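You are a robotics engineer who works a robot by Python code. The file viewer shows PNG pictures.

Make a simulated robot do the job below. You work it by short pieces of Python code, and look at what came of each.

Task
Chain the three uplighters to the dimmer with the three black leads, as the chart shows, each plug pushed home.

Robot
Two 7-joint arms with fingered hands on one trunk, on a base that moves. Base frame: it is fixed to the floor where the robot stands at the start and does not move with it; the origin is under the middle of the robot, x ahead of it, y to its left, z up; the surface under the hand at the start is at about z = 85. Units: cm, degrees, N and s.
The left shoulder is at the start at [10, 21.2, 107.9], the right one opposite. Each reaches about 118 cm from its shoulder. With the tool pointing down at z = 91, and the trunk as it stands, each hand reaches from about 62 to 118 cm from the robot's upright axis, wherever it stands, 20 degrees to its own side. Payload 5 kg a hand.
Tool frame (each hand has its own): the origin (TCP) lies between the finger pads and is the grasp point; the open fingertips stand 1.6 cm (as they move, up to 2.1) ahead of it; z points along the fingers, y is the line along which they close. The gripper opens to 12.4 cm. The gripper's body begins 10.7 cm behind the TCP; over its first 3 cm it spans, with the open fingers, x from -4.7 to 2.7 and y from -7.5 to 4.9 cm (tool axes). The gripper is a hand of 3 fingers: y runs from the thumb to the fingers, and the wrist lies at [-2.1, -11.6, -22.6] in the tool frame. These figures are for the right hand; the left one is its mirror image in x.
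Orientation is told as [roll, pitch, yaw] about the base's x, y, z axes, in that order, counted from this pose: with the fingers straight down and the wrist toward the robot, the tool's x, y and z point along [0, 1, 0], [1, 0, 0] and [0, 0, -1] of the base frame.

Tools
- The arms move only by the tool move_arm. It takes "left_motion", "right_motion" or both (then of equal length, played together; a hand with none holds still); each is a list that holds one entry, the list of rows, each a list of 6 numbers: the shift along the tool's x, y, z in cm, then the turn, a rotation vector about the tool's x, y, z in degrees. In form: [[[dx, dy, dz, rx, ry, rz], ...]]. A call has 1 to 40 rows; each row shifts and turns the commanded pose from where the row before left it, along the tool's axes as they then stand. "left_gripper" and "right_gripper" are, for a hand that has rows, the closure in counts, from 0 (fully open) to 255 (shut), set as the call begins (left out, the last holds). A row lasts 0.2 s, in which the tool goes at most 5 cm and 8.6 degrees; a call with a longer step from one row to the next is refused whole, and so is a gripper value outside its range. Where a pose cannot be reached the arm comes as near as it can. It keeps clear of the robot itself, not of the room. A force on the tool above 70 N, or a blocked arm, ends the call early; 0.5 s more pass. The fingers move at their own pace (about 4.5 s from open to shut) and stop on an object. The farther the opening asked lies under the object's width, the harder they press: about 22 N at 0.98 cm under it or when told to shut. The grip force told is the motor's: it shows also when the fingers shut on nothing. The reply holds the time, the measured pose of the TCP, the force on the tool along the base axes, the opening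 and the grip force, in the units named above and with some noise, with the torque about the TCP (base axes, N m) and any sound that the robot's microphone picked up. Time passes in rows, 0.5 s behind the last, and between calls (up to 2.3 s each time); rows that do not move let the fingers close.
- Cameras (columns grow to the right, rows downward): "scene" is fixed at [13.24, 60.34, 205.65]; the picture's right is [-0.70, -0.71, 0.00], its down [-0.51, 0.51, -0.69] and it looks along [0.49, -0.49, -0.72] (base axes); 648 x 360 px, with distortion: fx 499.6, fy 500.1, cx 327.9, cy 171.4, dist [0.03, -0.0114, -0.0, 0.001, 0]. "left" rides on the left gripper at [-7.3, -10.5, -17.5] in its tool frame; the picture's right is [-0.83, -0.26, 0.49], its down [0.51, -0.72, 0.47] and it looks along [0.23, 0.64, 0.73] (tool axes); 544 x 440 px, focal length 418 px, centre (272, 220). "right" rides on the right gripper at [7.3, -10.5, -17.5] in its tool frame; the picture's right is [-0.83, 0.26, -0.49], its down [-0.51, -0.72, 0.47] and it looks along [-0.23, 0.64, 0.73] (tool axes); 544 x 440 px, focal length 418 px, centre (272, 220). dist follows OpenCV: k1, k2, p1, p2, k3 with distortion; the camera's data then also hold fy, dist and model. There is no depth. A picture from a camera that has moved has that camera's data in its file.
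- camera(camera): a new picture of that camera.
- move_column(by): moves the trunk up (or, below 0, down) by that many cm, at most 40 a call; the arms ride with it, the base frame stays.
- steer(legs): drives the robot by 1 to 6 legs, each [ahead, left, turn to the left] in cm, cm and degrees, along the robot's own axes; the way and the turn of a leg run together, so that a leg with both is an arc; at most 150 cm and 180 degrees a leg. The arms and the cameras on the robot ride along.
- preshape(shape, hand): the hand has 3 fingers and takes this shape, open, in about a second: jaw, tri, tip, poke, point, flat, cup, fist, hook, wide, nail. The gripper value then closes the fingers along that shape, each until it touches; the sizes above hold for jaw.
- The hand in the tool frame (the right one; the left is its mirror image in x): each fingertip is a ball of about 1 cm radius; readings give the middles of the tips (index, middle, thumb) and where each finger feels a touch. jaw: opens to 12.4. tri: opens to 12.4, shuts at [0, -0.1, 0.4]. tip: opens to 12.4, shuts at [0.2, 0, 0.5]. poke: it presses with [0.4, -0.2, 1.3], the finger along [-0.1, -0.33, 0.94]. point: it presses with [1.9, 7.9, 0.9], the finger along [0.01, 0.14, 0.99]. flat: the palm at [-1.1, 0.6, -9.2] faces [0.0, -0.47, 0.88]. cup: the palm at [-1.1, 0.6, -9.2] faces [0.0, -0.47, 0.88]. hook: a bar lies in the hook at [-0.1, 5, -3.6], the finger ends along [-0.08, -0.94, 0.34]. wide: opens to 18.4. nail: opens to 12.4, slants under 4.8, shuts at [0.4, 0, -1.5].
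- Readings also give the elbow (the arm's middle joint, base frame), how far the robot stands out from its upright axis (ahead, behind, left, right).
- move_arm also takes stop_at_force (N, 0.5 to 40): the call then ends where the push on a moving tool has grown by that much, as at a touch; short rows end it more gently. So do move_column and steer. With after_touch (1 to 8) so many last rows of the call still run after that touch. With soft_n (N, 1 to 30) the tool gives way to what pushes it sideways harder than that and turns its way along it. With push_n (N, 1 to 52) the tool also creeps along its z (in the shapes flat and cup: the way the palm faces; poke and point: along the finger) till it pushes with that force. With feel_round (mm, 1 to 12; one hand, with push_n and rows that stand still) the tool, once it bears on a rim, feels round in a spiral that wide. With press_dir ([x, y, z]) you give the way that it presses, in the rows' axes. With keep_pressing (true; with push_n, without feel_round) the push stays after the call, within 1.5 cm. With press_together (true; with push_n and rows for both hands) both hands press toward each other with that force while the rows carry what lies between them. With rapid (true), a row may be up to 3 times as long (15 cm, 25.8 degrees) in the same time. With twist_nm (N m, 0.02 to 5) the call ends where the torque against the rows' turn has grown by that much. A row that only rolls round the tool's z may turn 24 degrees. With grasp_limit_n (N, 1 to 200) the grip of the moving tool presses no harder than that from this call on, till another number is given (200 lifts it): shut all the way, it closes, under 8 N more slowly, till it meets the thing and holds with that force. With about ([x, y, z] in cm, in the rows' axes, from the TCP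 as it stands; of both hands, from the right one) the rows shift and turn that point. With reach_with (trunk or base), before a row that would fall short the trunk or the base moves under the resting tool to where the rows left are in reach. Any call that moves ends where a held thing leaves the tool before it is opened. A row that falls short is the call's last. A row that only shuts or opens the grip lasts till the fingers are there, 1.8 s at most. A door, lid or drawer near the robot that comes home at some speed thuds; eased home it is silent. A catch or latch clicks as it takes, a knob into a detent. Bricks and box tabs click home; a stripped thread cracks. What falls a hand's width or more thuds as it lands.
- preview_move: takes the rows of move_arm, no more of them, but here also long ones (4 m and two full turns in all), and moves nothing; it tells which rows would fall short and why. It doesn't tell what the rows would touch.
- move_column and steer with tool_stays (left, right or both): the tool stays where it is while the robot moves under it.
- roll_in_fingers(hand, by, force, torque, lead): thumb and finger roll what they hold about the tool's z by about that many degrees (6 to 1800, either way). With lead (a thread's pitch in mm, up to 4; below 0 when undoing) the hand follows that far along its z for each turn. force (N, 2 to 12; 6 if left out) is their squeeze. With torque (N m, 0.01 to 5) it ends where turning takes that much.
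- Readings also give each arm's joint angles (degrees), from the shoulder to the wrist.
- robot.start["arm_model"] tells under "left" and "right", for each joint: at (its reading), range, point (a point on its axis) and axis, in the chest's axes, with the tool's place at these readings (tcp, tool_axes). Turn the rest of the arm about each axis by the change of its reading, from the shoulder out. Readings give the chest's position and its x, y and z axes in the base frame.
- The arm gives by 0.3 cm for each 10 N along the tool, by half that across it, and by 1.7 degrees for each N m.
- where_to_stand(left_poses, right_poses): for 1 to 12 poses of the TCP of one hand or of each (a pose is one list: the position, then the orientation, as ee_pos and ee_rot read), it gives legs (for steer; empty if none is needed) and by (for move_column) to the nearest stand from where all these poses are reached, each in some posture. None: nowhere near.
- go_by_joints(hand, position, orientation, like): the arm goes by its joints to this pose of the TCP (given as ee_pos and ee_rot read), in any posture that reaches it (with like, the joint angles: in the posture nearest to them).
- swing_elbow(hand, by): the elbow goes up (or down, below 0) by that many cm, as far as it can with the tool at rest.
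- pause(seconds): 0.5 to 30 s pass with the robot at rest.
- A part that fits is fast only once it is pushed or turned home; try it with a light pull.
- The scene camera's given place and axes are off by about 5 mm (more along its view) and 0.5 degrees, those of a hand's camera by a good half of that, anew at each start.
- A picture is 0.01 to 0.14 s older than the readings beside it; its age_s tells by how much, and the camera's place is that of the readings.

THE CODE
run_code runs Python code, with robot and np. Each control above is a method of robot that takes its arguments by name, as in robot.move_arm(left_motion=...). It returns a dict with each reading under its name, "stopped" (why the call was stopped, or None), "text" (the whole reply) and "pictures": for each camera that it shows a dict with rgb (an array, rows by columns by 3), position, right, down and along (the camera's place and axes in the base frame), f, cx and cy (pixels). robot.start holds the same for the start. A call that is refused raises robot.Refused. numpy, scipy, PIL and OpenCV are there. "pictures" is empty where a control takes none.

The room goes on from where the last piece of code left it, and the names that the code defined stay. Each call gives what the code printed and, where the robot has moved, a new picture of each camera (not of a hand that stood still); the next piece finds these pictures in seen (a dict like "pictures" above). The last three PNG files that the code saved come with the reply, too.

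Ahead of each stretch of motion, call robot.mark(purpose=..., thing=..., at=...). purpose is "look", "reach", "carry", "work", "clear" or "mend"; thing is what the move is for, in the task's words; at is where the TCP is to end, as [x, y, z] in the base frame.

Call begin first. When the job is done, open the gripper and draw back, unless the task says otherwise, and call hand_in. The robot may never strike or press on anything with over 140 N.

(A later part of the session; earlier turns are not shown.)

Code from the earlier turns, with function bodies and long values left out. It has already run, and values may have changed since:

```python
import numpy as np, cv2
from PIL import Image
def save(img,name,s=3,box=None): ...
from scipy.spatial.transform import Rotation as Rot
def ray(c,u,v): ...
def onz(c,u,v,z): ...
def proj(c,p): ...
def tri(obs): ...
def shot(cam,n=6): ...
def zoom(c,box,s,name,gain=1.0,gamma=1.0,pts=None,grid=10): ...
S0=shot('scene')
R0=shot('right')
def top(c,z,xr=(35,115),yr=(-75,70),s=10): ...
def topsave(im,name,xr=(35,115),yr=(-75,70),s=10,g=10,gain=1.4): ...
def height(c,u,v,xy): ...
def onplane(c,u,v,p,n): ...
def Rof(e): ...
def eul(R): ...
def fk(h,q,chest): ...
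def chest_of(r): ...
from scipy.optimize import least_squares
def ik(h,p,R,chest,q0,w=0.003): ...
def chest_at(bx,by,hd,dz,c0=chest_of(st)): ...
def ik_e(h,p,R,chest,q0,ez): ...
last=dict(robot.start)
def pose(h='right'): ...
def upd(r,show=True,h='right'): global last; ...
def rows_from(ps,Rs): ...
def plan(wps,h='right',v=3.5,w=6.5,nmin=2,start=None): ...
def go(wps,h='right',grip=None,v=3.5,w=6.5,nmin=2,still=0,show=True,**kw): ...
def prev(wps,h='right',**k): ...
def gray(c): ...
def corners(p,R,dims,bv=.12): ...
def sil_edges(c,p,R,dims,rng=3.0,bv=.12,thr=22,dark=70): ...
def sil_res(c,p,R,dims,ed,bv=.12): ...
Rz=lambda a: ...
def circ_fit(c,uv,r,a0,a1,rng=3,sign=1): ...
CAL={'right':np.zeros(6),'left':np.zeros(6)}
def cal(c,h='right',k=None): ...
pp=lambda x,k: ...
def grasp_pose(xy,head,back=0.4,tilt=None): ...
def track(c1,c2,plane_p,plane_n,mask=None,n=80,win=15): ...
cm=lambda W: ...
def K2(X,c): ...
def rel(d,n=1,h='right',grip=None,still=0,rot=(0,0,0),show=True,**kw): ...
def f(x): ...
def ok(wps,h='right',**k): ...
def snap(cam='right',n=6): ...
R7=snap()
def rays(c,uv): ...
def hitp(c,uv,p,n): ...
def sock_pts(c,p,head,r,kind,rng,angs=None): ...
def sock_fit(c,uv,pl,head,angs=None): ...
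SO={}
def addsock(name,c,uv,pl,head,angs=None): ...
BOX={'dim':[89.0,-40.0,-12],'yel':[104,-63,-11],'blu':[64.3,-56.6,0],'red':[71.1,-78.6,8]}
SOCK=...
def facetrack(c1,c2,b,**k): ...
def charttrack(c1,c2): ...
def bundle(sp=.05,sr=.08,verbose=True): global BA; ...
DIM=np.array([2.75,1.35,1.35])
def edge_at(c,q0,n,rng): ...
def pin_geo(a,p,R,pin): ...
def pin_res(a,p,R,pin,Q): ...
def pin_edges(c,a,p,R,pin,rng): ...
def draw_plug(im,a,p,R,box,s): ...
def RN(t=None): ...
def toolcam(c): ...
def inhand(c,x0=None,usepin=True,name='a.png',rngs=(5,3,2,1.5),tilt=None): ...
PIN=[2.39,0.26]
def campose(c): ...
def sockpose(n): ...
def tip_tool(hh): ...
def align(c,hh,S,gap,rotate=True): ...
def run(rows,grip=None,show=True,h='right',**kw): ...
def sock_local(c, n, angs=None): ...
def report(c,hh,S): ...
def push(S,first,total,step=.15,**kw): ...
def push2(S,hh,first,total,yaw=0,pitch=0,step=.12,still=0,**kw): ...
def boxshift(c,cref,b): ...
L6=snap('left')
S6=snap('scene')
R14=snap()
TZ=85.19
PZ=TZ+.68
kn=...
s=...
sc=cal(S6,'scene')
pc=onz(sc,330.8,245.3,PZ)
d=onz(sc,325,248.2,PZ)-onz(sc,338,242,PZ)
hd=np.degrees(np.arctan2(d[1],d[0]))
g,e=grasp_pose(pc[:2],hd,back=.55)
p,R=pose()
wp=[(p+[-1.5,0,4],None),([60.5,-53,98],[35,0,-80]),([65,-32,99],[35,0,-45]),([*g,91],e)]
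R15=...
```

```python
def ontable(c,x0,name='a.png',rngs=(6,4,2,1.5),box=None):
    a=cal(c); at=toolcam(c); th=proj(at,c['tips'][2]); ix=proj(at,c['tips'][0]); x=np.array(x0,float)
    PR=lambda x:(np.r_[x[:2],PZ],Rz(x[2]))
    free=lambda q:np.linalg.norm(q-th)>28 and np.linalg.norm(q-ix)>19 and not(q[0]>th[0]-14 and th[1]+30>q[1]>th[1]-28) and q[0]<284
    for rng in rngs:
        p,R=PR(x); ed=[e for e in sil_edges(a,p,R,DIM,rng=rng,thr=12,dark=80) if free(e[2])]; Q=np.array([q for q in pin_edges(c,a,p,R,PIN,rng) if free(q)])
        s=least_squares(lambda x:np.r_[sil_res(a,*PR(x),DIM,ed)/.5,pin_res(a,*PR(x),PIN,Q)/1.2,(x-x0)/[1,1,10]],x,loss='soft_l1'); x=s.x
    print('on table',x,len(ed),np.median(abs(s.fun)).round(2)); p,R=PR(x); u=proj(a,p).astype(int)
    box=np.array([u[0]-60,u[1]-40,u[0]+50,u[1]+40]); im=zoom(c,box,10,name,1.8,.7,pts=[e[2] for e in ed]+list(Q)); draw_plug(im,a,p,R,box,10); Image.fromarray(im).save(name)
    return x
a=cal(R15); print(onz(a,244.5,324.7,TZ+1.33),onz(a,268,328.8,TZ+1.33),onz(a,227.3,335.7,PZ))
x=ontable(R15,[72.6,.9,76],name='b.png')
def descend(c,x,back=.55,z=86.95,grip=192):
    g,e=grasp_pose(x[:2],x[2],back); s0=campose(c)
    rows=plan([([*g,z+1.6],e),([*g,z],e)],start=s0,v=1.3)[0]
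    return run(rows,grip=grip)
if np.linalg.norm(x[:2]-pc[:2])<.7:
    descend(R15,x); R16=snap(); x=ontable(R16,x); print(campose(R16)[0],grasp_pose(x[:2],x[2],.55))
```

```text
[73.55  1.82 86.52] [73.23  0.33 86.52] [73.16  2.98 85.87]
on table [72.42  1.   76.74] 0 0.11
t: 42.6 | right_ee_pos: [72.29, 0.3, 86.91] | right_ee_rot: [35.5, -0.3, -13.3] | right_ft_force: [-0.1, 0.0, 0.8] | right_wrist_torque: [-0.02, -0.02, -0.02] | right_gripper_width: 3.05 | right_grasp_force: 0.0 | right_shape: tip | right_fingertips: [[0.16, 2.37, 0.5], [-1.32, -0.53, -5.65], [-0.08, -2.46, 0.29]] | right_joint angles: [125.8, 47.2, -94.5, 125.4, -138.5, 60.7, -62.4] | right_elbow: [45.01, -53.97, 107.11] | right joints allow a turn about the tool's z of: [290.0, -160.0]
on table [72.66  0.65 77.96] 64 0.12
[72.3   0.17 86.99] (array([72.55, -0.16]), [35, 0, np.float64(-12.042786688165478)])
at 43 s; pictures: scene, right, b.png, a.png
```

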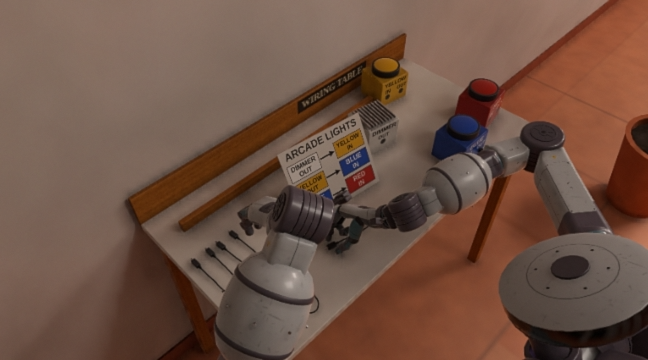

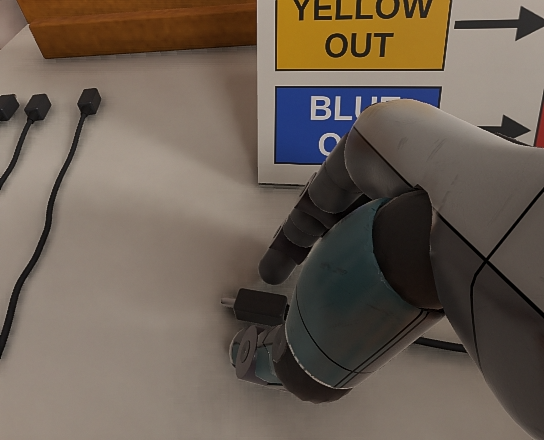

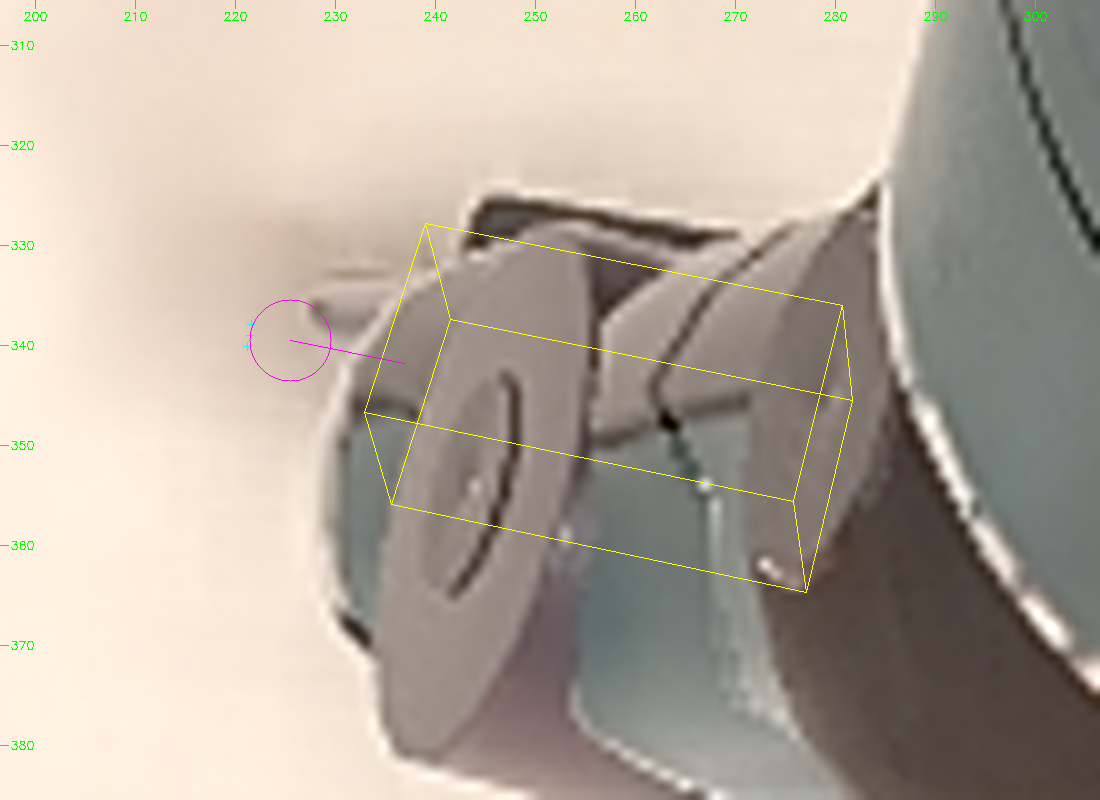

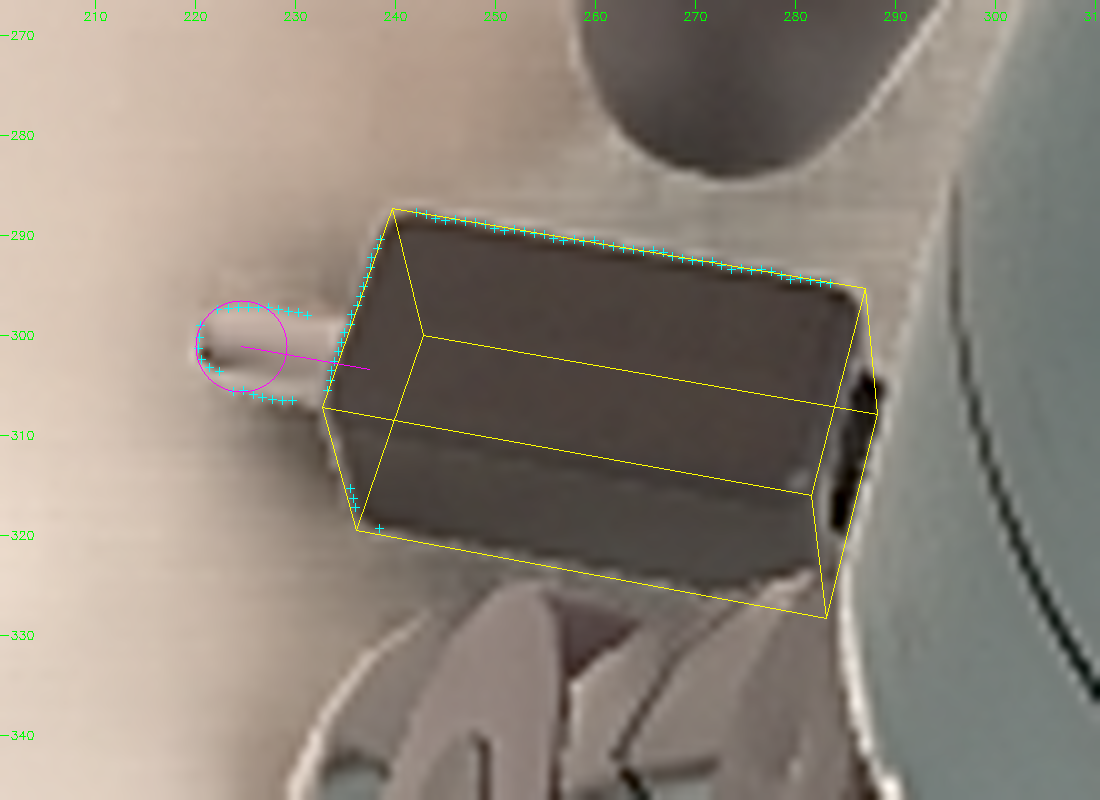

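```python
DIM=np.array([2.7,1.32,1.32]); PIN=[2.36,.26]
def take(c,x,back=.55,z=86.62,lim=12):
    g,e=grasp_pose(x[:2],x[2],back); p,R=campose(c)
    rows=rows_from([p,np.r_[g,(p[2]+z)/2],np.r_[g,z]],[R,Rof(e),Rof(e)])+[[0.]*6]*4
    return run(rows,grip=255,grasp_limit_n=lim)
take(R16,x)
robot.mark(purpose='carry',thing='other plug of the first black lead to red IN',at=[67,-76.3,90])
rel([0,0,2.5],4)
R17=snap(); h17=inhand(R17,[.45,0,-.8,0,0,0])
```

```text
t: 44.2 | right_ee_pos: [72.67, -0.13, 86.66] | right_ee_rot: [34.9, 0.3, -12.0] | right_ft_force: [-0.4, 1.0, 2.8] | right_mean force: [-1.31, 0.03, 3.6] | right_wrist_torque: [0.02, 0.04, -0.05] | right_gripper_width: 0.91 | right_grasp_force: 12.4 | right_shape: tip | right_fingertips: [[0.29, 1.13, 0.52], [-1.16, -0.35, -6.23], [0.04, -1.69, 0.38]] | right_touch: [[0.31, 0.47, 0.51], -, [-0.05, -1.17, 0.55]] | right_joint angles: [126.1, 47.6, -94.8, 124.5, -136.7, 59.2, -65.0] | right_elbow: [44.93, -54.14, 107.15] | right joints allow a turn about the tool's z of: [360.0, -150.0]
t: 45.3 | right_ee_pos: [72.51, -0.03, 88.91] | right_ee_rot: [34.9, 0.2, -12.1] | right_ft_force: [0.2, -0.7, 0.2] | right_wrist_torque: [0.02, 0.05, 0.02] | right_gripper_width: 0.94 | right_grasp_force: 5.8 | right_shape: tip | right_fingertips: [[0.3, 1.18, 0.47], [-1.16, -0.32, -7.04], [0.05, -1.83, 0.32]] | right_touch: [[0.12, 0.45, 0.51], -, [0.14, -0.85, 0.34]] | right_joint angles: [127.7, 47.7, -93.5, 124.9, -133.9, 60.4, -65.9] | right_elbow: [44.84, -54.23, 108.49] | right joints allow a turn about the tool's z of: [350.0, -150.0]
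inhand [ 0.44  0.04 -0.77 -0.68  1.59  4.99] n 46 25 med 0.46 [-0.31 -0.35  0.09] tip(nominal axes) [ 3.18  0.43 -1.06]
at 45 s; pictures: scene, right, a.png
```

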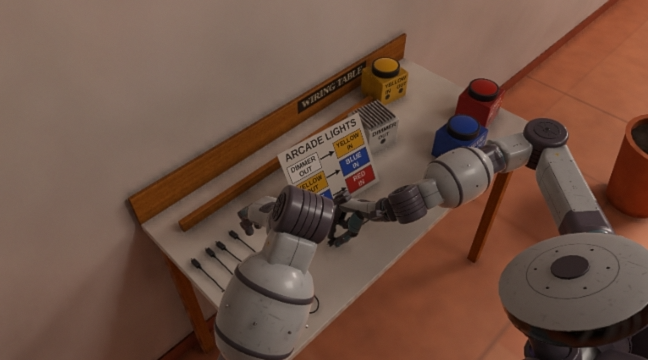

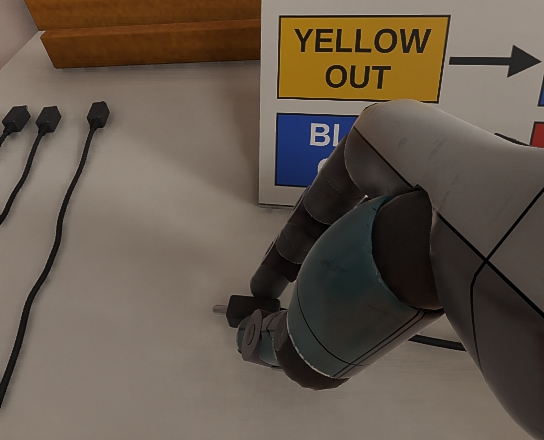

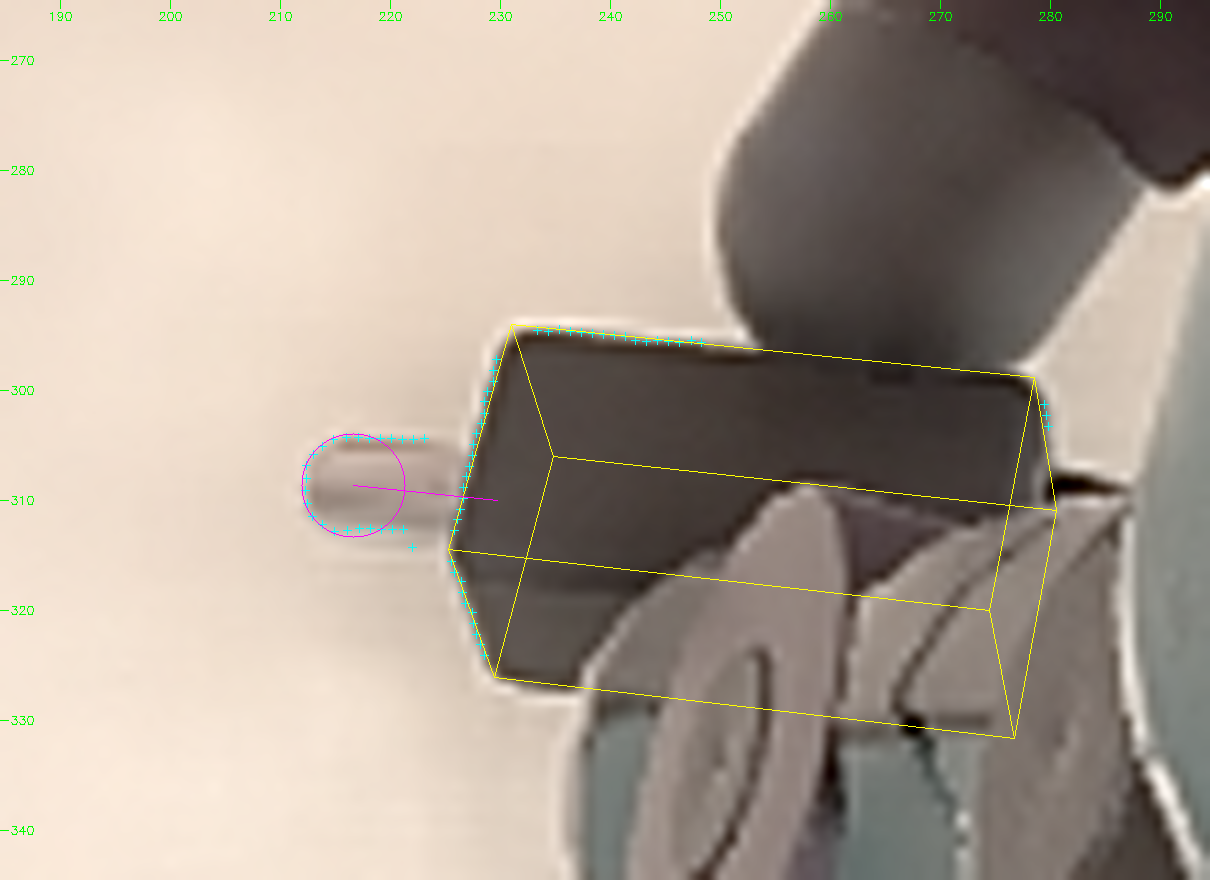

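```python
s0,tg=align(R17,h17,sockpose('rin'),3.0); print(tg[0],eul(tg[1]))
wp=[([70,-7,96],[35,0,-20]),([64,-30,99],[35,0,-42]),([58,-50,99],[35,0,-62]),([56,-64,97],[35,0,-76]),([59,-75,92.5],[35,0,-84]),tg]
if ok(wp,v=3,w=5):
    robot.mark(purpose='carry',thing='other plug of the first black lead to red IN',at=tg[0].tolist())
    go(wp,v=3,w=5,still=1)
    R18=snap(); h18=inhand(R18,h17[0]); S=sock_local(R18,'rin'); report(R18,h18,S)
    zoom(R18,(100,230,300,440),6,'b.png',1.8,.7);
```

```text
[ 64.29 -76.75  89.83] [ 36.68  -0.96 -86.11]
31 every row is in reach
t: 52.2 | right_ee_pos: [64.51, -76.75, 89.97] | right_ee_rot: [36.4, -1.1, -86.0] | right_ft_force: [-0.8, 0.3, -0.5] | right_wrist_torque: [-0.01, 0.02, -0.01] | right_gripper_width: 0.93 | right_grasp_force: 5.2 | right_shape: tip | right_fingertips: [[0.3, 1.18, 0.47], [-1.17, -0.28, -7.07], [0.1, -1.82, 0.34]] | right_touch: [[0.3, 0.46, 0.49], -, [0.15, -0.92, 0.36]] | right_joint angles: [132.9, 101.2, -96.7, 109.4, -137.1, 64.7, -62.6] | right_elbow: [4.34, -68.65, 106.85] | right joints allow a turn about the tool's z of: [360.0, -70.0]
inhand [ 0.52  0.05 -0.72  0.93 -0.7   3.2 ] n 46 25 med 0.19 [-0.19 -0.9  -0.36] tip(nominal axes) [ 3.28  0.36 -0.91]
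{'edge': (array([ 70.43, -75.81,  88.81]), np.float64(1.119), array([164.11, 306.45]), np.float64(0.009)), 'ring': (array([ 70.39, -75.58,  89.  ]), np.float64(0.309), array([161.71, 308.17]), np.float64(0.031))}
model [ 70.4  -75.62  88.91] by height [ 70.37 -75.76  88.91] by size [ 70.25 -75.66  89.11]
tip rel socket (in,left,up) [-2.77 -0.18  0.39] axis (left,up) deg [-1.6  2.1]
at 52 s; pictures: scene, right, a.png, b.png
```

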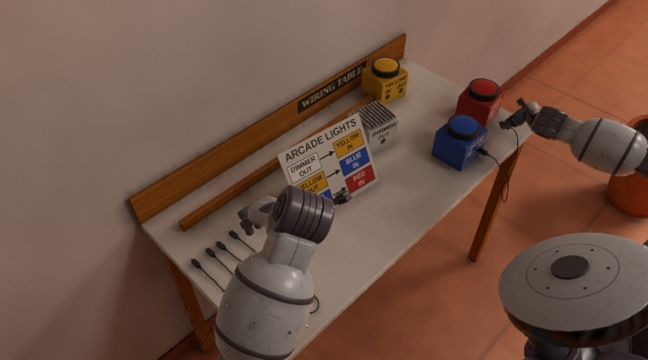

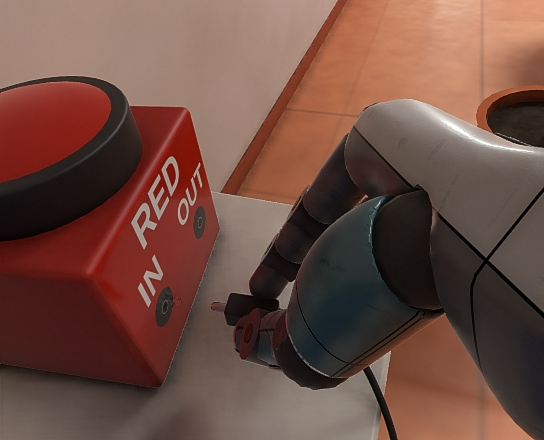

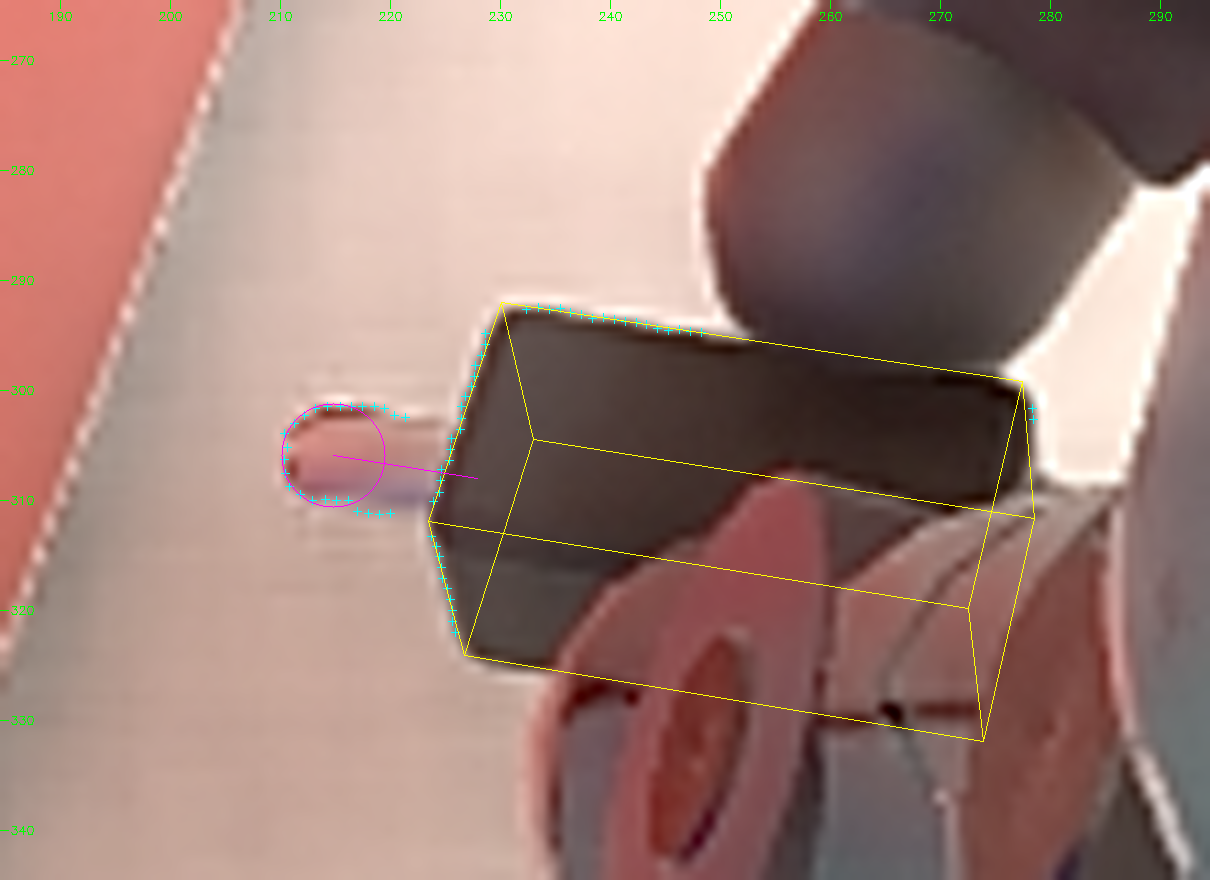

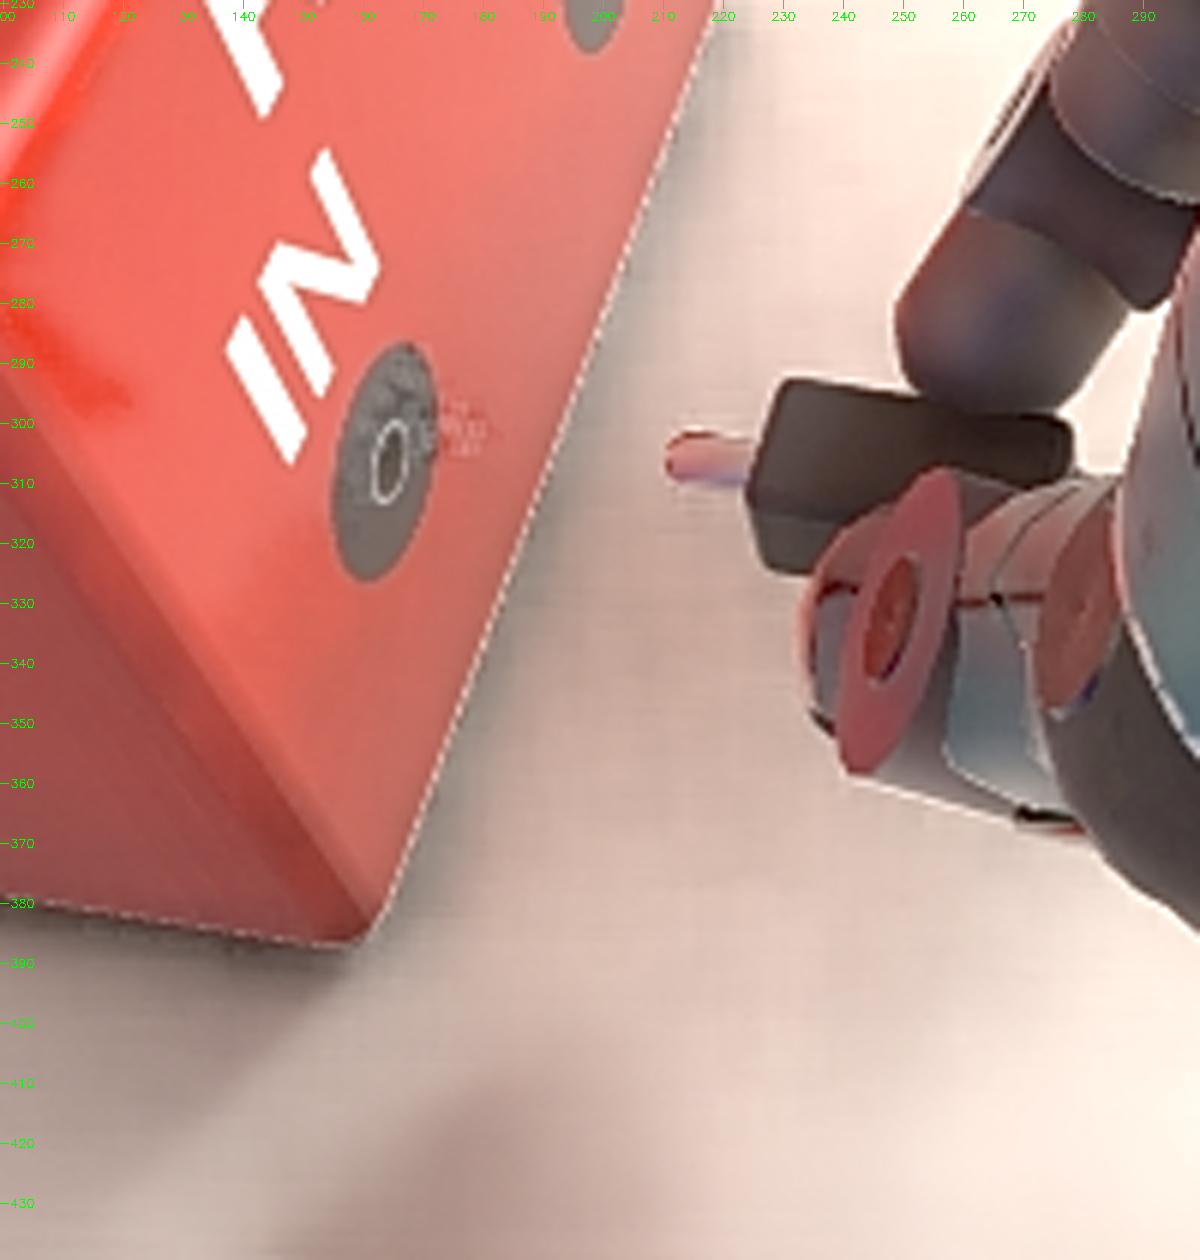

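```python
def sock_local(c,n,angs=None,other=True):
    b,sg=SOCK[n]; a=cal(c); obs=[]; h0=BOX[b][2]; sp0=sockpose(n)[0]
    for m,(b2,s2) in SOCK.items():
        if b2==b and (m==n or other):
            sp,_=sockpose(m); uv=proj(a,sp)
            if not(15<uv[0]<240 and 20<uv[1]<420): continue
            o=sock_fit(c,uv,sp,h0,angs if m==n else None); o=sock_fit(c,o['edge']['uv'],sp,h0,angs if m==n else None) if np.linalg.norm(o['edge']['p']-sp)>.15 else o
            obs.append((s2-sg,o['edge']['q']))
    def f(x):
        R=Rz(x[3]); r=[]
        for d,q in obs:
            p=x[:3]+R[:,1]*d*3.3; W=hitp(a,q,p,R[:,0]); L=np.linalg.norm(W-p,axis=1)
            r.append(np.sign(L-1.1)*np.linalg.norm(proj(a,p+(W-p)/L[:,None]*1.1)-q,axis=1)/.4)
        return np.r_[np.concatenate(r),(x[2]-sp0[2])/.1,(x[3]-h0)/2,(x[:2]-sp0[:2])/.5]
    s=least_squares(f,np.r_[sp0,h0],loss='soft_l1'); print('socket model',sp0,h0,'local',s.x,np.median(abs(s.fun)).round(2)); return s.x[:3],Rz(s.x[3])
SO['rin'].pop()
def carry_local(c,cref,b,S):
    # socket as seen from picture c: shift of the lettering against the reference picture
    _,_,_,u1,u2=facetrack(c,cref,b); R=S[1]; W=hitp(cal(cref),u2,S[0],R[:,0]); a=cal(c)
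    s=least_squares(lambda d:np.r_[(proj(a,S[0]+(W-S[0])@Rot.from_rotvec(np.radians(d[3:])).as_matrix().T+R@d[:3])-u1).ravel()/.25,d[:2]/1,d[2]/.1,d[3:]/.15],np.zeros(6),loss='soft_l1'); print('face shift',s.x,len(u1),np.median(abs(s.fun)).round(2))
    return S[0]+R@s.x[:3],R
S=sock_local(R18,'rin'); DEPTH=-0.03
s0,tg=align(R18,h18,S,0.45); print(tg[0]-s0[0],eul(tg[1]))
run(plan([tg],start=s0,v=1.0)[0]+[[0.]*6])
R19=snap(); h19=inhand(R19,h18[0]); S2=carry_local(R19,R18,'red',S); report(R19,h19,S2);report(R19,h18,S2)
```

```text
{'edge': (array([ 70.43, -75.81,  88.81]), np.float64(1.119), array([164.11, 306.45]), np.float64(0.009)), 'ring': (array([ 70.39, -75.58,  89.  ]), np.float64(0.309), array([161.71, 308.17]), np.float64(0.031))}
{'edge': (array([ 70.43, -75.81,  88.82]), np.float64(1.119), array([164.09, 306.43]), np.float64(0.009)), 'ring': (array([ 70.43, -75.85,  88.75]), np.float64(0.362), array([164.63, 306.53]), np.float64(0.007))}
{'edge': (array([ 71.45, -82.38,  88.84]), np.float64(1.112), array([199.1 , 222.13]), np.float64(0.011)), 'ring': (array([ 71.4 , -82.03,  88.93]), np.float64(0.334), array([197.19, 225.04]), np.float64(0.022))}
{'edge': (array([ 71.45, -82.38,  88.84]), np.float64(1.113), array([199.09, 222.15]), np.float64(0.014)), 'ring': (array([ 71.47, -82.46,  88.76]), np.float64(0.354), array([199.68, 222.04]), np.float64(0.01))}
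socket model [ 70.4  -75.62  88.91] 8.872514563140466 local [ 70.29 -75.7   89.04   8.96] 0.32
[ 2.23  0.53 -0.11] [ 34.38  -1.33 -84.24]
t: 55.1 | right_ee_pos: [66.65, -76.23, 89.86] | right_ee_rot: [34.7, -0.9, -84.4] | right_ft_force: [0.6, -0.7, -0.1] | right_wrist_torque: [-0.02, 0.0, 0.0] | right_gripper_width: 1.0 | right_grasp_force: 5.7 | right_shape: tip | right_fingertips: [[0.3, 1.18, 0.47], [-1.21, -0.34, -7.11], [0.1, -1.82, 0.34]] | right_touch: [[0.29, 0.42, 0.51], -, [0.12, -0.91, 0.42]] | right_joint angles: [132.1, 98.2, -95.8, 106.9, -135.5, 65.2, -64.7] | right_elbow: [6.67, -68.87, 107.16] | right joints allow a turn about the tool's z of: [280.0, -60.0]
inhand [ 0.52  0.04 -0.73  0.49  0.14  2.88] n 45 25 med 0.21 [-0.21 -1.11 -0.22] tip(nominal axes) [ 3.28  0.34 -0.95]
face shift [ 0.08  0.08 -0.07  0.09 -0.04 -0.09] 24 0.19
tip rel socket (in,left,up) [-0.43 -0.   -0.03] axis (left,up) deg [-0.57 -0.41]
tip rel socket (in,left,up) [-0.43  0.02  0.02] axis (left,up) deg [-0.25  0.41]
at 55 s; pictures: scene, right, a.png
```

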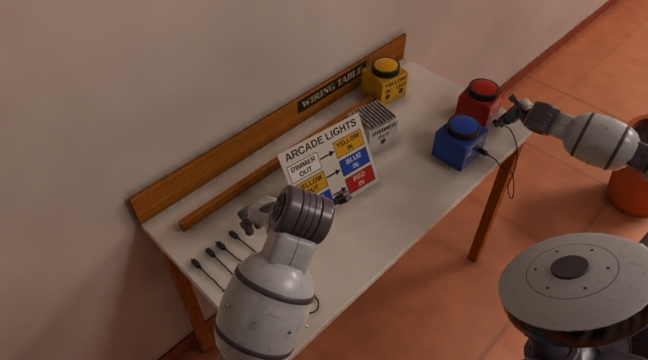

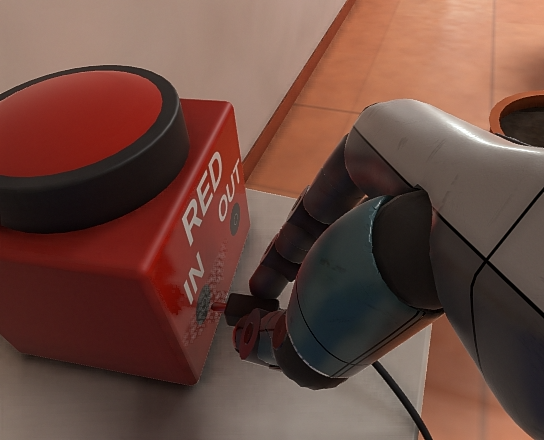

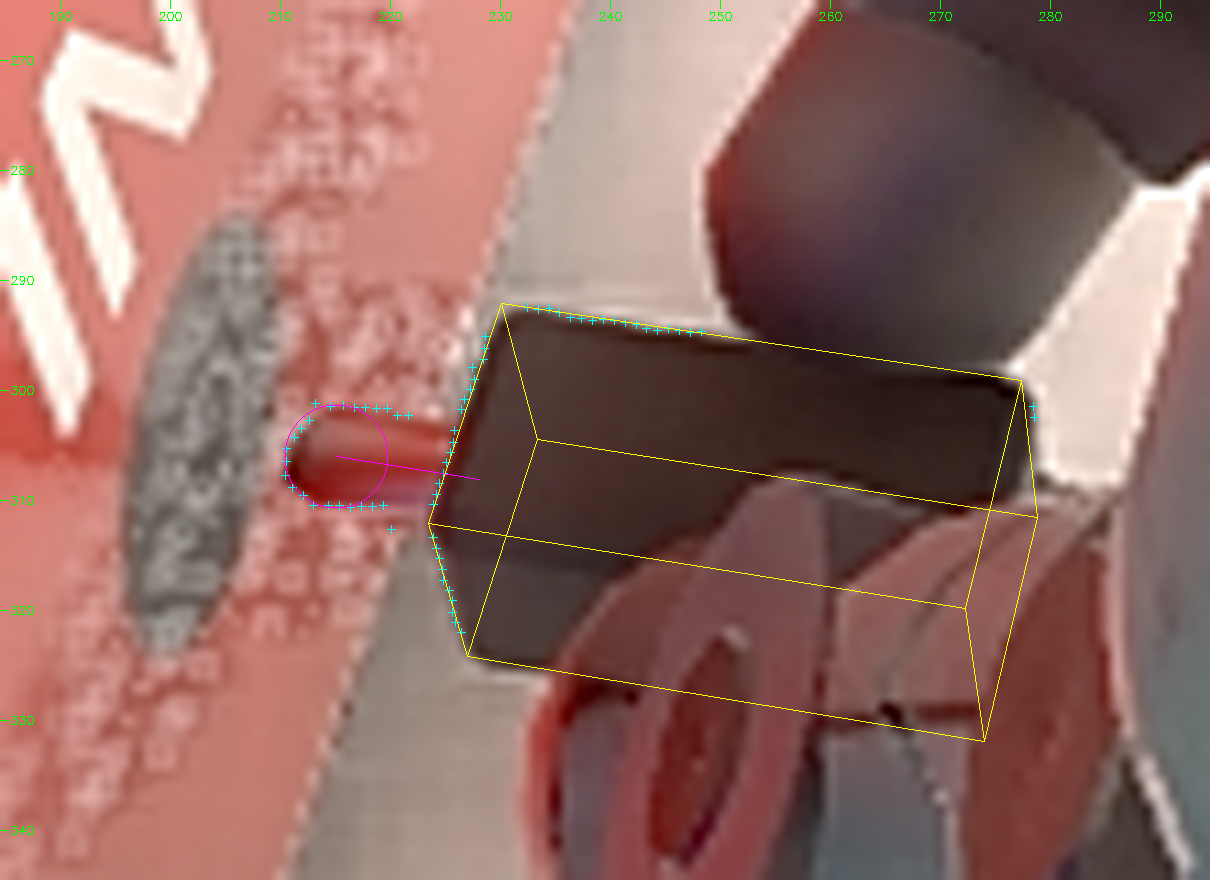

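```python
def path_s(S,pts,yaw=0,hh=None,still=0,**kw):
    p,R=pose(); t=tip_tool(hh)[0] if hh is not None else np.zeros(3); n=len(pts)
    Rs=[Rz(yaw*i/n)@R for i in range(n+1)]; ps=[p]+[p+R@t+S[1]@np.array(q,float)-Rs[i+1]@t for i,q in enumerate(pts)]
    r=run(rows_from(ps,Rs)+[[0.]*6]*still,**kw); F=S[1].T@np.array(r.get('right_mean force',r['right_ft_force'])); print('   force (in,left,up)',F); return F
def enter(S,e,hh,depth=.7):
    d=-e[0]+depth; n=int(np.ceil(d/.2))
    return path_s(S,[[d*(i+1)/n,-e[1],-e[2]] for i in range(n)],yaw=-1.5,hh=hh,still=2,grip=255,grasp_limit_n=17)
def home(S,d=1.1,dz=-.22,dy=0): return path_s(S,[[d*i/7,dy*i/7,dz*i/7] for i in range(1,8)],still=2)
robot.mark(purpose='work',thing='plug into red IN',at=[68.2,-76,89.9])
e=report(R19,h19,S2); F=enter(S2,e,h19)
R20=snap(); h20=inhand(R20,h19[0],usepin=False,rngs=(4,2,1.5)); S3=carry_local(R20,R18,'red',S); e=report(R20,h20,S3)
if e[0]>.3 and np.abs(F[1:]).max()<3:
    home(S3); R21=snap(); zoom(R21,(200,275,300,345),13,'b.png',2.2,.6); report(R21,h20,carry_local(R21,R18,'red',S))
```

```text
tip rel socket (in,left,up) [-0.43 -0.   -0.03] axis (left,up) deg [-0.57 -0.41]
t: 56.8 | right_ee_pos: [67.6, -76.22, 89.93] | right_ee_rot: [34.7, -0.9, -85.7] | right_ft_force: [-5.0, -0.8, 1.5] | right_mean force: [-4.76, -0.93, 0.82] | right_wrist_torque: [-0.02, 0.04, 0.0] | right_gripper_width: 0.88 | right_grasp_force: 16.9 | right_shape: tip | right_fingertips: [[0.3, 1.18, 0.47], [-1.21, -0.24, -7.09], [0.06, -1.51, 0.23]] | right_touch: [[0.2, 0.46, 0.58], -, [0.08, -0.93, 0.39]] | right_joint angles: [131.8, 96.8, -95.5, 106.2, -135.9, 66.3, -63.2] | right_elbow: [7.9, -68.99, 107.06] | right joints allow a turn about the tool's z of: [280.0, -60.0]
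   force (in,left,up) [-4.85 -0.18  0.82]
inhand [ 0.49  0.06 -0.93  1.09  0.97  4.26] n 35 0 med 0.16 [-0.07 -1.9   0.04] tip(nominal axes) [ 3.21  0.26 -1.16]
face shift [ 0.12 -0.02  0.02 -0.03 -0.09  0.06] 17 0.18
tip rel socket (in,left,up) [ 0.44 -0.12 -0.16] axis (left,up) deg [-0.22 -1.16]
t: 58.9 | right_ee_pos: [68.26, -75.85, 89.9] | right_ee_rot: [34.8, -0.9, -85.8] | right_ft_force: [-14.1, -1.5, 4.4] | right_mean force: [-13.74, -1.4, 3.7] | right_wrist_torque: [0.01, -0.01, 0.01] | right_gripper_width: 0.88 | right_grasp_force: 16.9 | right_shape: tip | right_fingertips: [[0.3, 1.18, 0.47], [-1.21, -0.24, -7.09], [0.06, -1.51, 0.23]] | right_touch: [[0.12, 0.51, 0.55], -, [0.09, -0.96, 0.36]] | right_joint angles: [131.3, 95.7, -95.3, 105.4, -136.0, 66.5, -62.7] | right_elbow: [8.84, -69.09, 107.2] | right joints allow a turn about the tool's z of: [280.0, -60.0] | heard: snap
   force (in,left,up) [-13.79   0.76   3.7 ]
face shift [ 0.07  0.12 -0.03  0.04 -0.03 -0.07] 14 0.19
tip rel socket (in,left,up) [ 1.14 -0.19 -0.24] axis (left,up) deg [-0.55 -1.21]
at 59 s; pictures: scene, right, a.png, b.png
```

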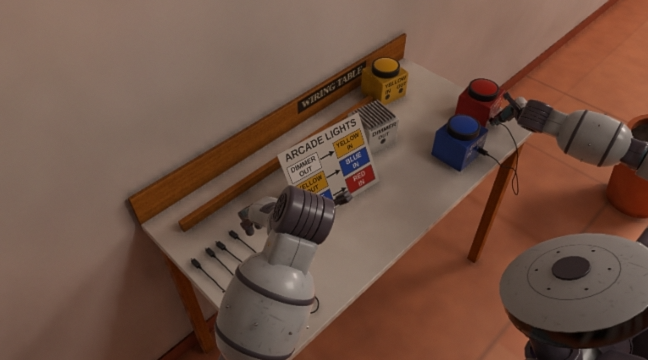

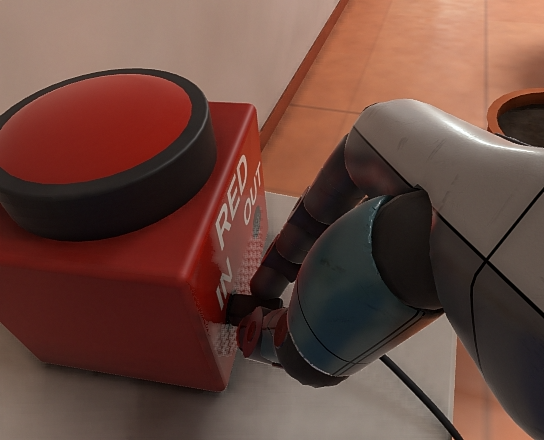

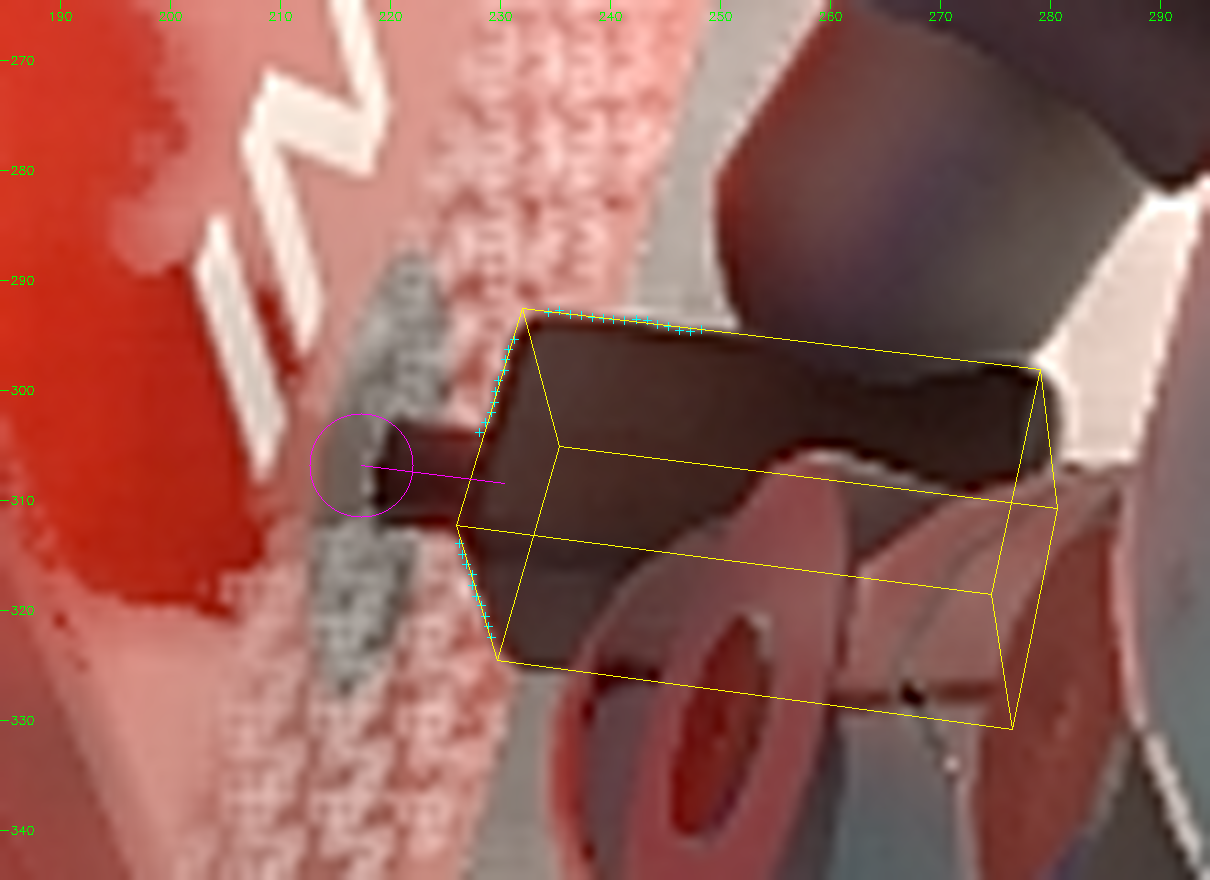

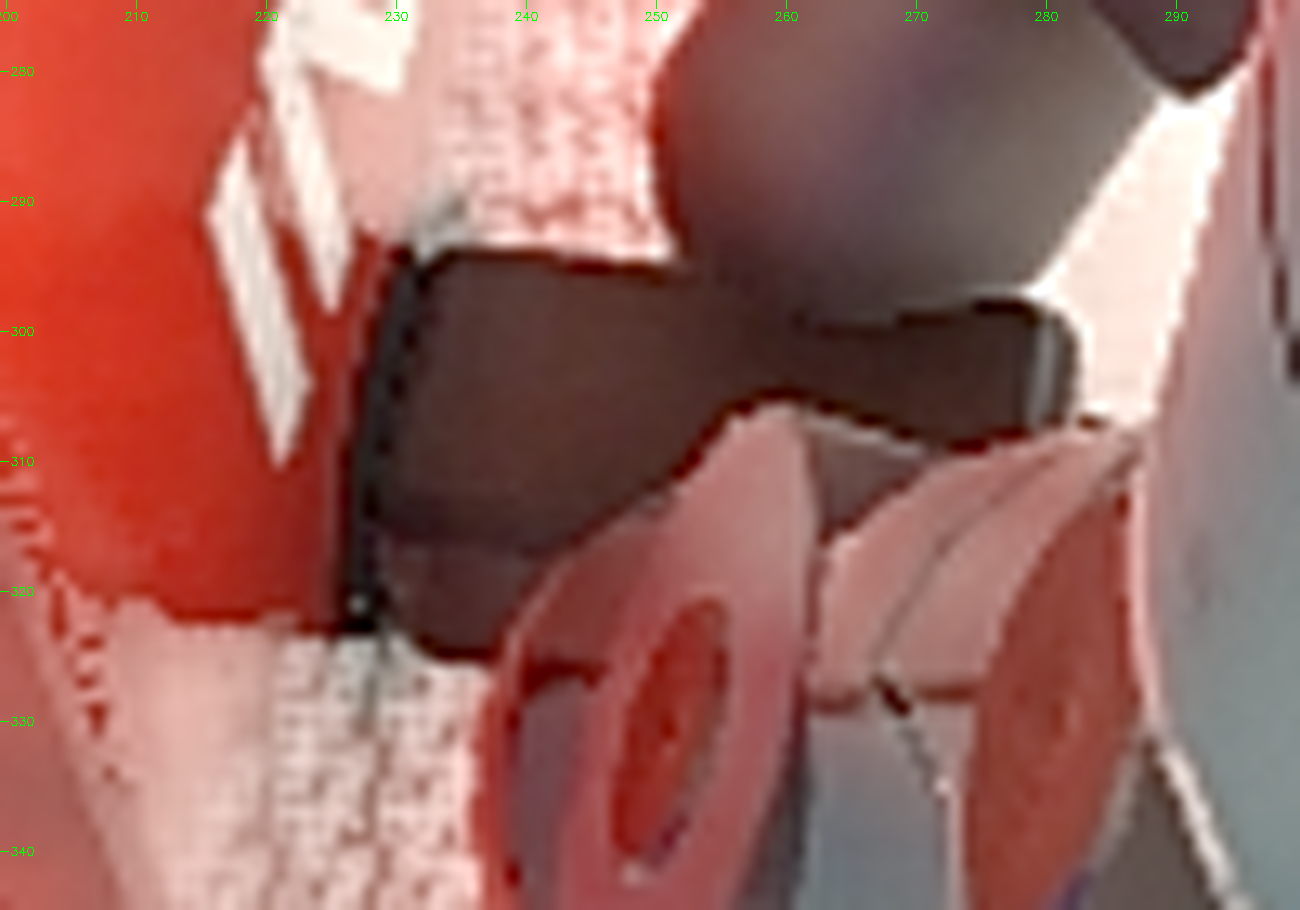

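```python
def tug(S,F):
    d=(F[0]-3.2)/18.3; return path_s(S,[[d*i/4,0,.24*i/4] for i in range(1,5)],still=2)
F=tug(S3,[-13.8]); R22=snap(); zoom(R22,(200,275,300,345),13,'b.png',2.2,.6)
print('chart TR',tri([(cal(S0,'scene'),358,112.5),(cal(R0),285.5,122.5)]))
key=dict(B=[94.8,18.5,86.7,35,0,-84],A=[94.5,27,86.7,35,0,-87],B2=[90,20,86.7,30,0,-45],dim=[87.3,-39.8,90,35,0,-103],dim0=[83,-39,90,35,0,-103],yin=[102.2,-59.3,90,30,0,-103],yout=[101.2,-65.8,90,30,0,-103],bin=[62,-53.3,90,35,0,-93],bin0=[52,-55,95,35,0,-85],tr=[76,-2,86.7,30,0,-22],ps=[72,-15,99,35,0,-85])
q0=np.array(last['right_joint angles'])
for stand in [(10,15,0,10),(8,12,0,12),(6,6,14,10)]:
    print(stand); ch=chest_at(*stand)
    for k,v in key.items():
        q,e=ik_e('right',np.array(v[:3]),Rof(v[3:]),ch,q0,119)
        pts=fk('right',q,ch)[2]
        print('  ',k,q.round(0),round(e,2),'elb',pts[3].round(0),'wr',pts[5].round(0))
```

```text
t: 60.2 | right_ee_pos: [68.07, -76.03, 89.91] | right_ee_rot: [34.8, -1.0, -85.5] | right_ft_force: [1.6, -1.3, -0.2] | right_mean force: [1.38, -1.36, 0.5] | right_wrist_torque: [0.0, -0.03, -0.01] | right_gripper_width: 0.87 | right_grasp_force: 17.5 | right_shape: tip | right_fingertips: [[0.3, 1.18, 0.47], [-1.21, -0.24, -7.09], [0.2, -1.7, 0.32]] | right_touch: [[0.27, 0.51, 0.43], -, [0.14, -0.85, 0.36]] | right_joint angles: [131.0, 96.3, -95.0, 106.0, -136.1, 66.3, -62.8] | right_elbow: [8.19, -69.2, 107.41] | right joints allow a turn about the tool's z of: [280.0, -60.0]
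   force (in,left,up) [ 1.15 -1.56  0.5 ]
chart TR (array([ 91.84, -29.71, 105.99]), array([0.05, 0.05]))
(10, 15, 0, 10)
   B [ 129.   11. -111.   91. -126.  101.   -1.] 0.0 elb [ 68. -12. 119.] wr [ 79.  28. 104.]
   A [ 129.   -1. -111.   80. -120.  102.    1.] 0.0 elb [ 68.  -2. 119.] wr [ 79.  38. 104.]
   B2 [ 130.   24. -109.  109. -140.   82.  -29.] 0.0 elb [ 65. -23. 119.] wr [ 73.  19. 105.]
   dim [ 134.   69. -112.  109. -139.   91.  -19.] 0.0 elb [ 41. -50. 119.] wr [ 76. -25. 107.]
   dim0 [ 135.   72. -114.  115. -140.   94.  -17.] 0.0 elb [ 38. -51. 119.] wr [ 71. -24. 107.]
   yin [ 132.   57. -112.   63. -127.   68.  -47.] 0.0 elb [ 49. -44. 119.] wr [ 92. -45. 108.]
   yout [ 132.   58. -115.   56. -124.   62.  -52.] 0.0 elb [ 49. -45. 119.] wr [ 91. -52. 108.]
   bin [ 119.  110. -100.  130. -150.   70.  -38.] 0.0 elb [  7. -52. 119.] wr [ 48. -41. 107.]
   bin0 [ 123.  129.  -97.  135. -142.   57.  -60.] 0.0 elb [ -7. -45. 119.] wr [ 36. -45. 112.]
   tr [ 134.   65. -118.  134. -152.   56.  -55.] 0.0 elb [ 43. -48. 119.] wr [ 60. -10. 105.]
   ps [ 130.   63.  -97.  143. -133.  115.  -12.] 0.0 elb [ 45. -47. 119.] wr [ 56.  -5. 116.]
(8, 12, 0, 12)
   B [ 127.    6. -110.   84. -127.  100.   -3.] 0.0 elb [ 66. -11. 119.] wr [ 79.  28. 104.]
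   A [ 127.   -5. -112.   72. -121.  100.   -2.] 0.0 elb [ 65.  -2. 119.] wr [ 79.  38. 104.]
   B2 [ 127.   20. -108.  103. -141.   81.  -30.] 0.0 elb [ 64. -22. 119.] wr [ 73.  19. 105.]
   dim [ 127.   65. -106.  106. -140.   93.  -18.] 0.0 elb [ 42. -51. 119.] wr [ 76. -25. 107.]
   dim0 [ 127.   68. -107.  113. -141.   96.  -15.] 0.0 elb [ 39. -52. 119.] wr [ 71. -24. 107.]
   yin [ 127.   54. -107.   61. -130.   69.  -46.] 0.0 elb [ 49. -46. 119.] wr [ 92. -45. 108.]
   yout [ 127.   55. -109.   54. -127.   64.  -51.] 0.0 elb [ 48. -46. 119.] wr [ 91. -52. 108.]
   bin [ 125.  106. -107.  130. -153.   74.  -35.] 0.0 elb [  8. -56. 119.] wr [ 48. -41. 107.]
   bin0 [ 127.  126. -102.  137. -146.   62.  -55.] 0.0 elb [ -7. -50. 119.] wr [ 36. -45. 112.]
   tr [ 128.   60. -113.  131. -153.   58.  -53.] 0.0 elb [ 45. -49. 119.] wr [ 60. -10. 105.]
   ps [ 129.   58.  -98.  140. -134.  115.   -9.] 0.0 elb [ 47. -48. 120.] wr [ 56.  -5. 116.]
(6, 6, 14, 10)
   B [ 130.   18. -112.   86. -123.  102.   -0.] 0.0 elb [ 69. -12. 119.] wr [ 79.  28. 104.]
   A [ 130.    6. -113.   74. -117.  102.    1.] 0.0 elb [ 68.  -2. 119.] wr [ 79.  38. 104.]
   B2 [ 130.   31. -110.  105. -138.   84.  -27.] 0.0 elb [ 68. -23. 119.] wr [ 73.  19. 105.]
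   dim [ 140.   79. -118.  112. -138.   97.  -14.] 0.0 elb [ 44. -54. 119.] wr [ 76. -25. 107.]
   dim0 [ 145.   82. -124.  119. -139.   99.  -12.] 0.0 elb [ 42. -55. 119.] wr [ 71. -24. 107.]
   yin [ 135.   72. -114.   71. -130.   74.  -41.] 0.0 elb [ 49. -51. 119.] wr [ 92. -45. 108.]
   yout [ 136.   74. -116.   66. -129.   69.  -46.] 0.0 elb [ 48. -52. 119.] wr [ 91. -52. 108.]
   bin [ 121.  123. -104.  137. -152.   77.  -33.] 0.0 elb [  9. -59. 119.] wr [ 48. -41. 107.]
   bin0 [ 124.  144.  -99.  143. -145.   63.  -54.] 0.0 elb [ -7. -51. 119.] wr [ 36. -45. 112.]
   tr [ 136.   71. -120.  136. -153.   63.  -48.] 0.0 elb [ 50. -51. 119.] wr [ 60. -10. 105.]
   ps [ 147.   66. -115.  143. -125.  115.    1.] 0.0 elb [ 52. -48. 124.] wr [ 56.  -5. 116.]
at 60 s; pictures: scene, b.png
```

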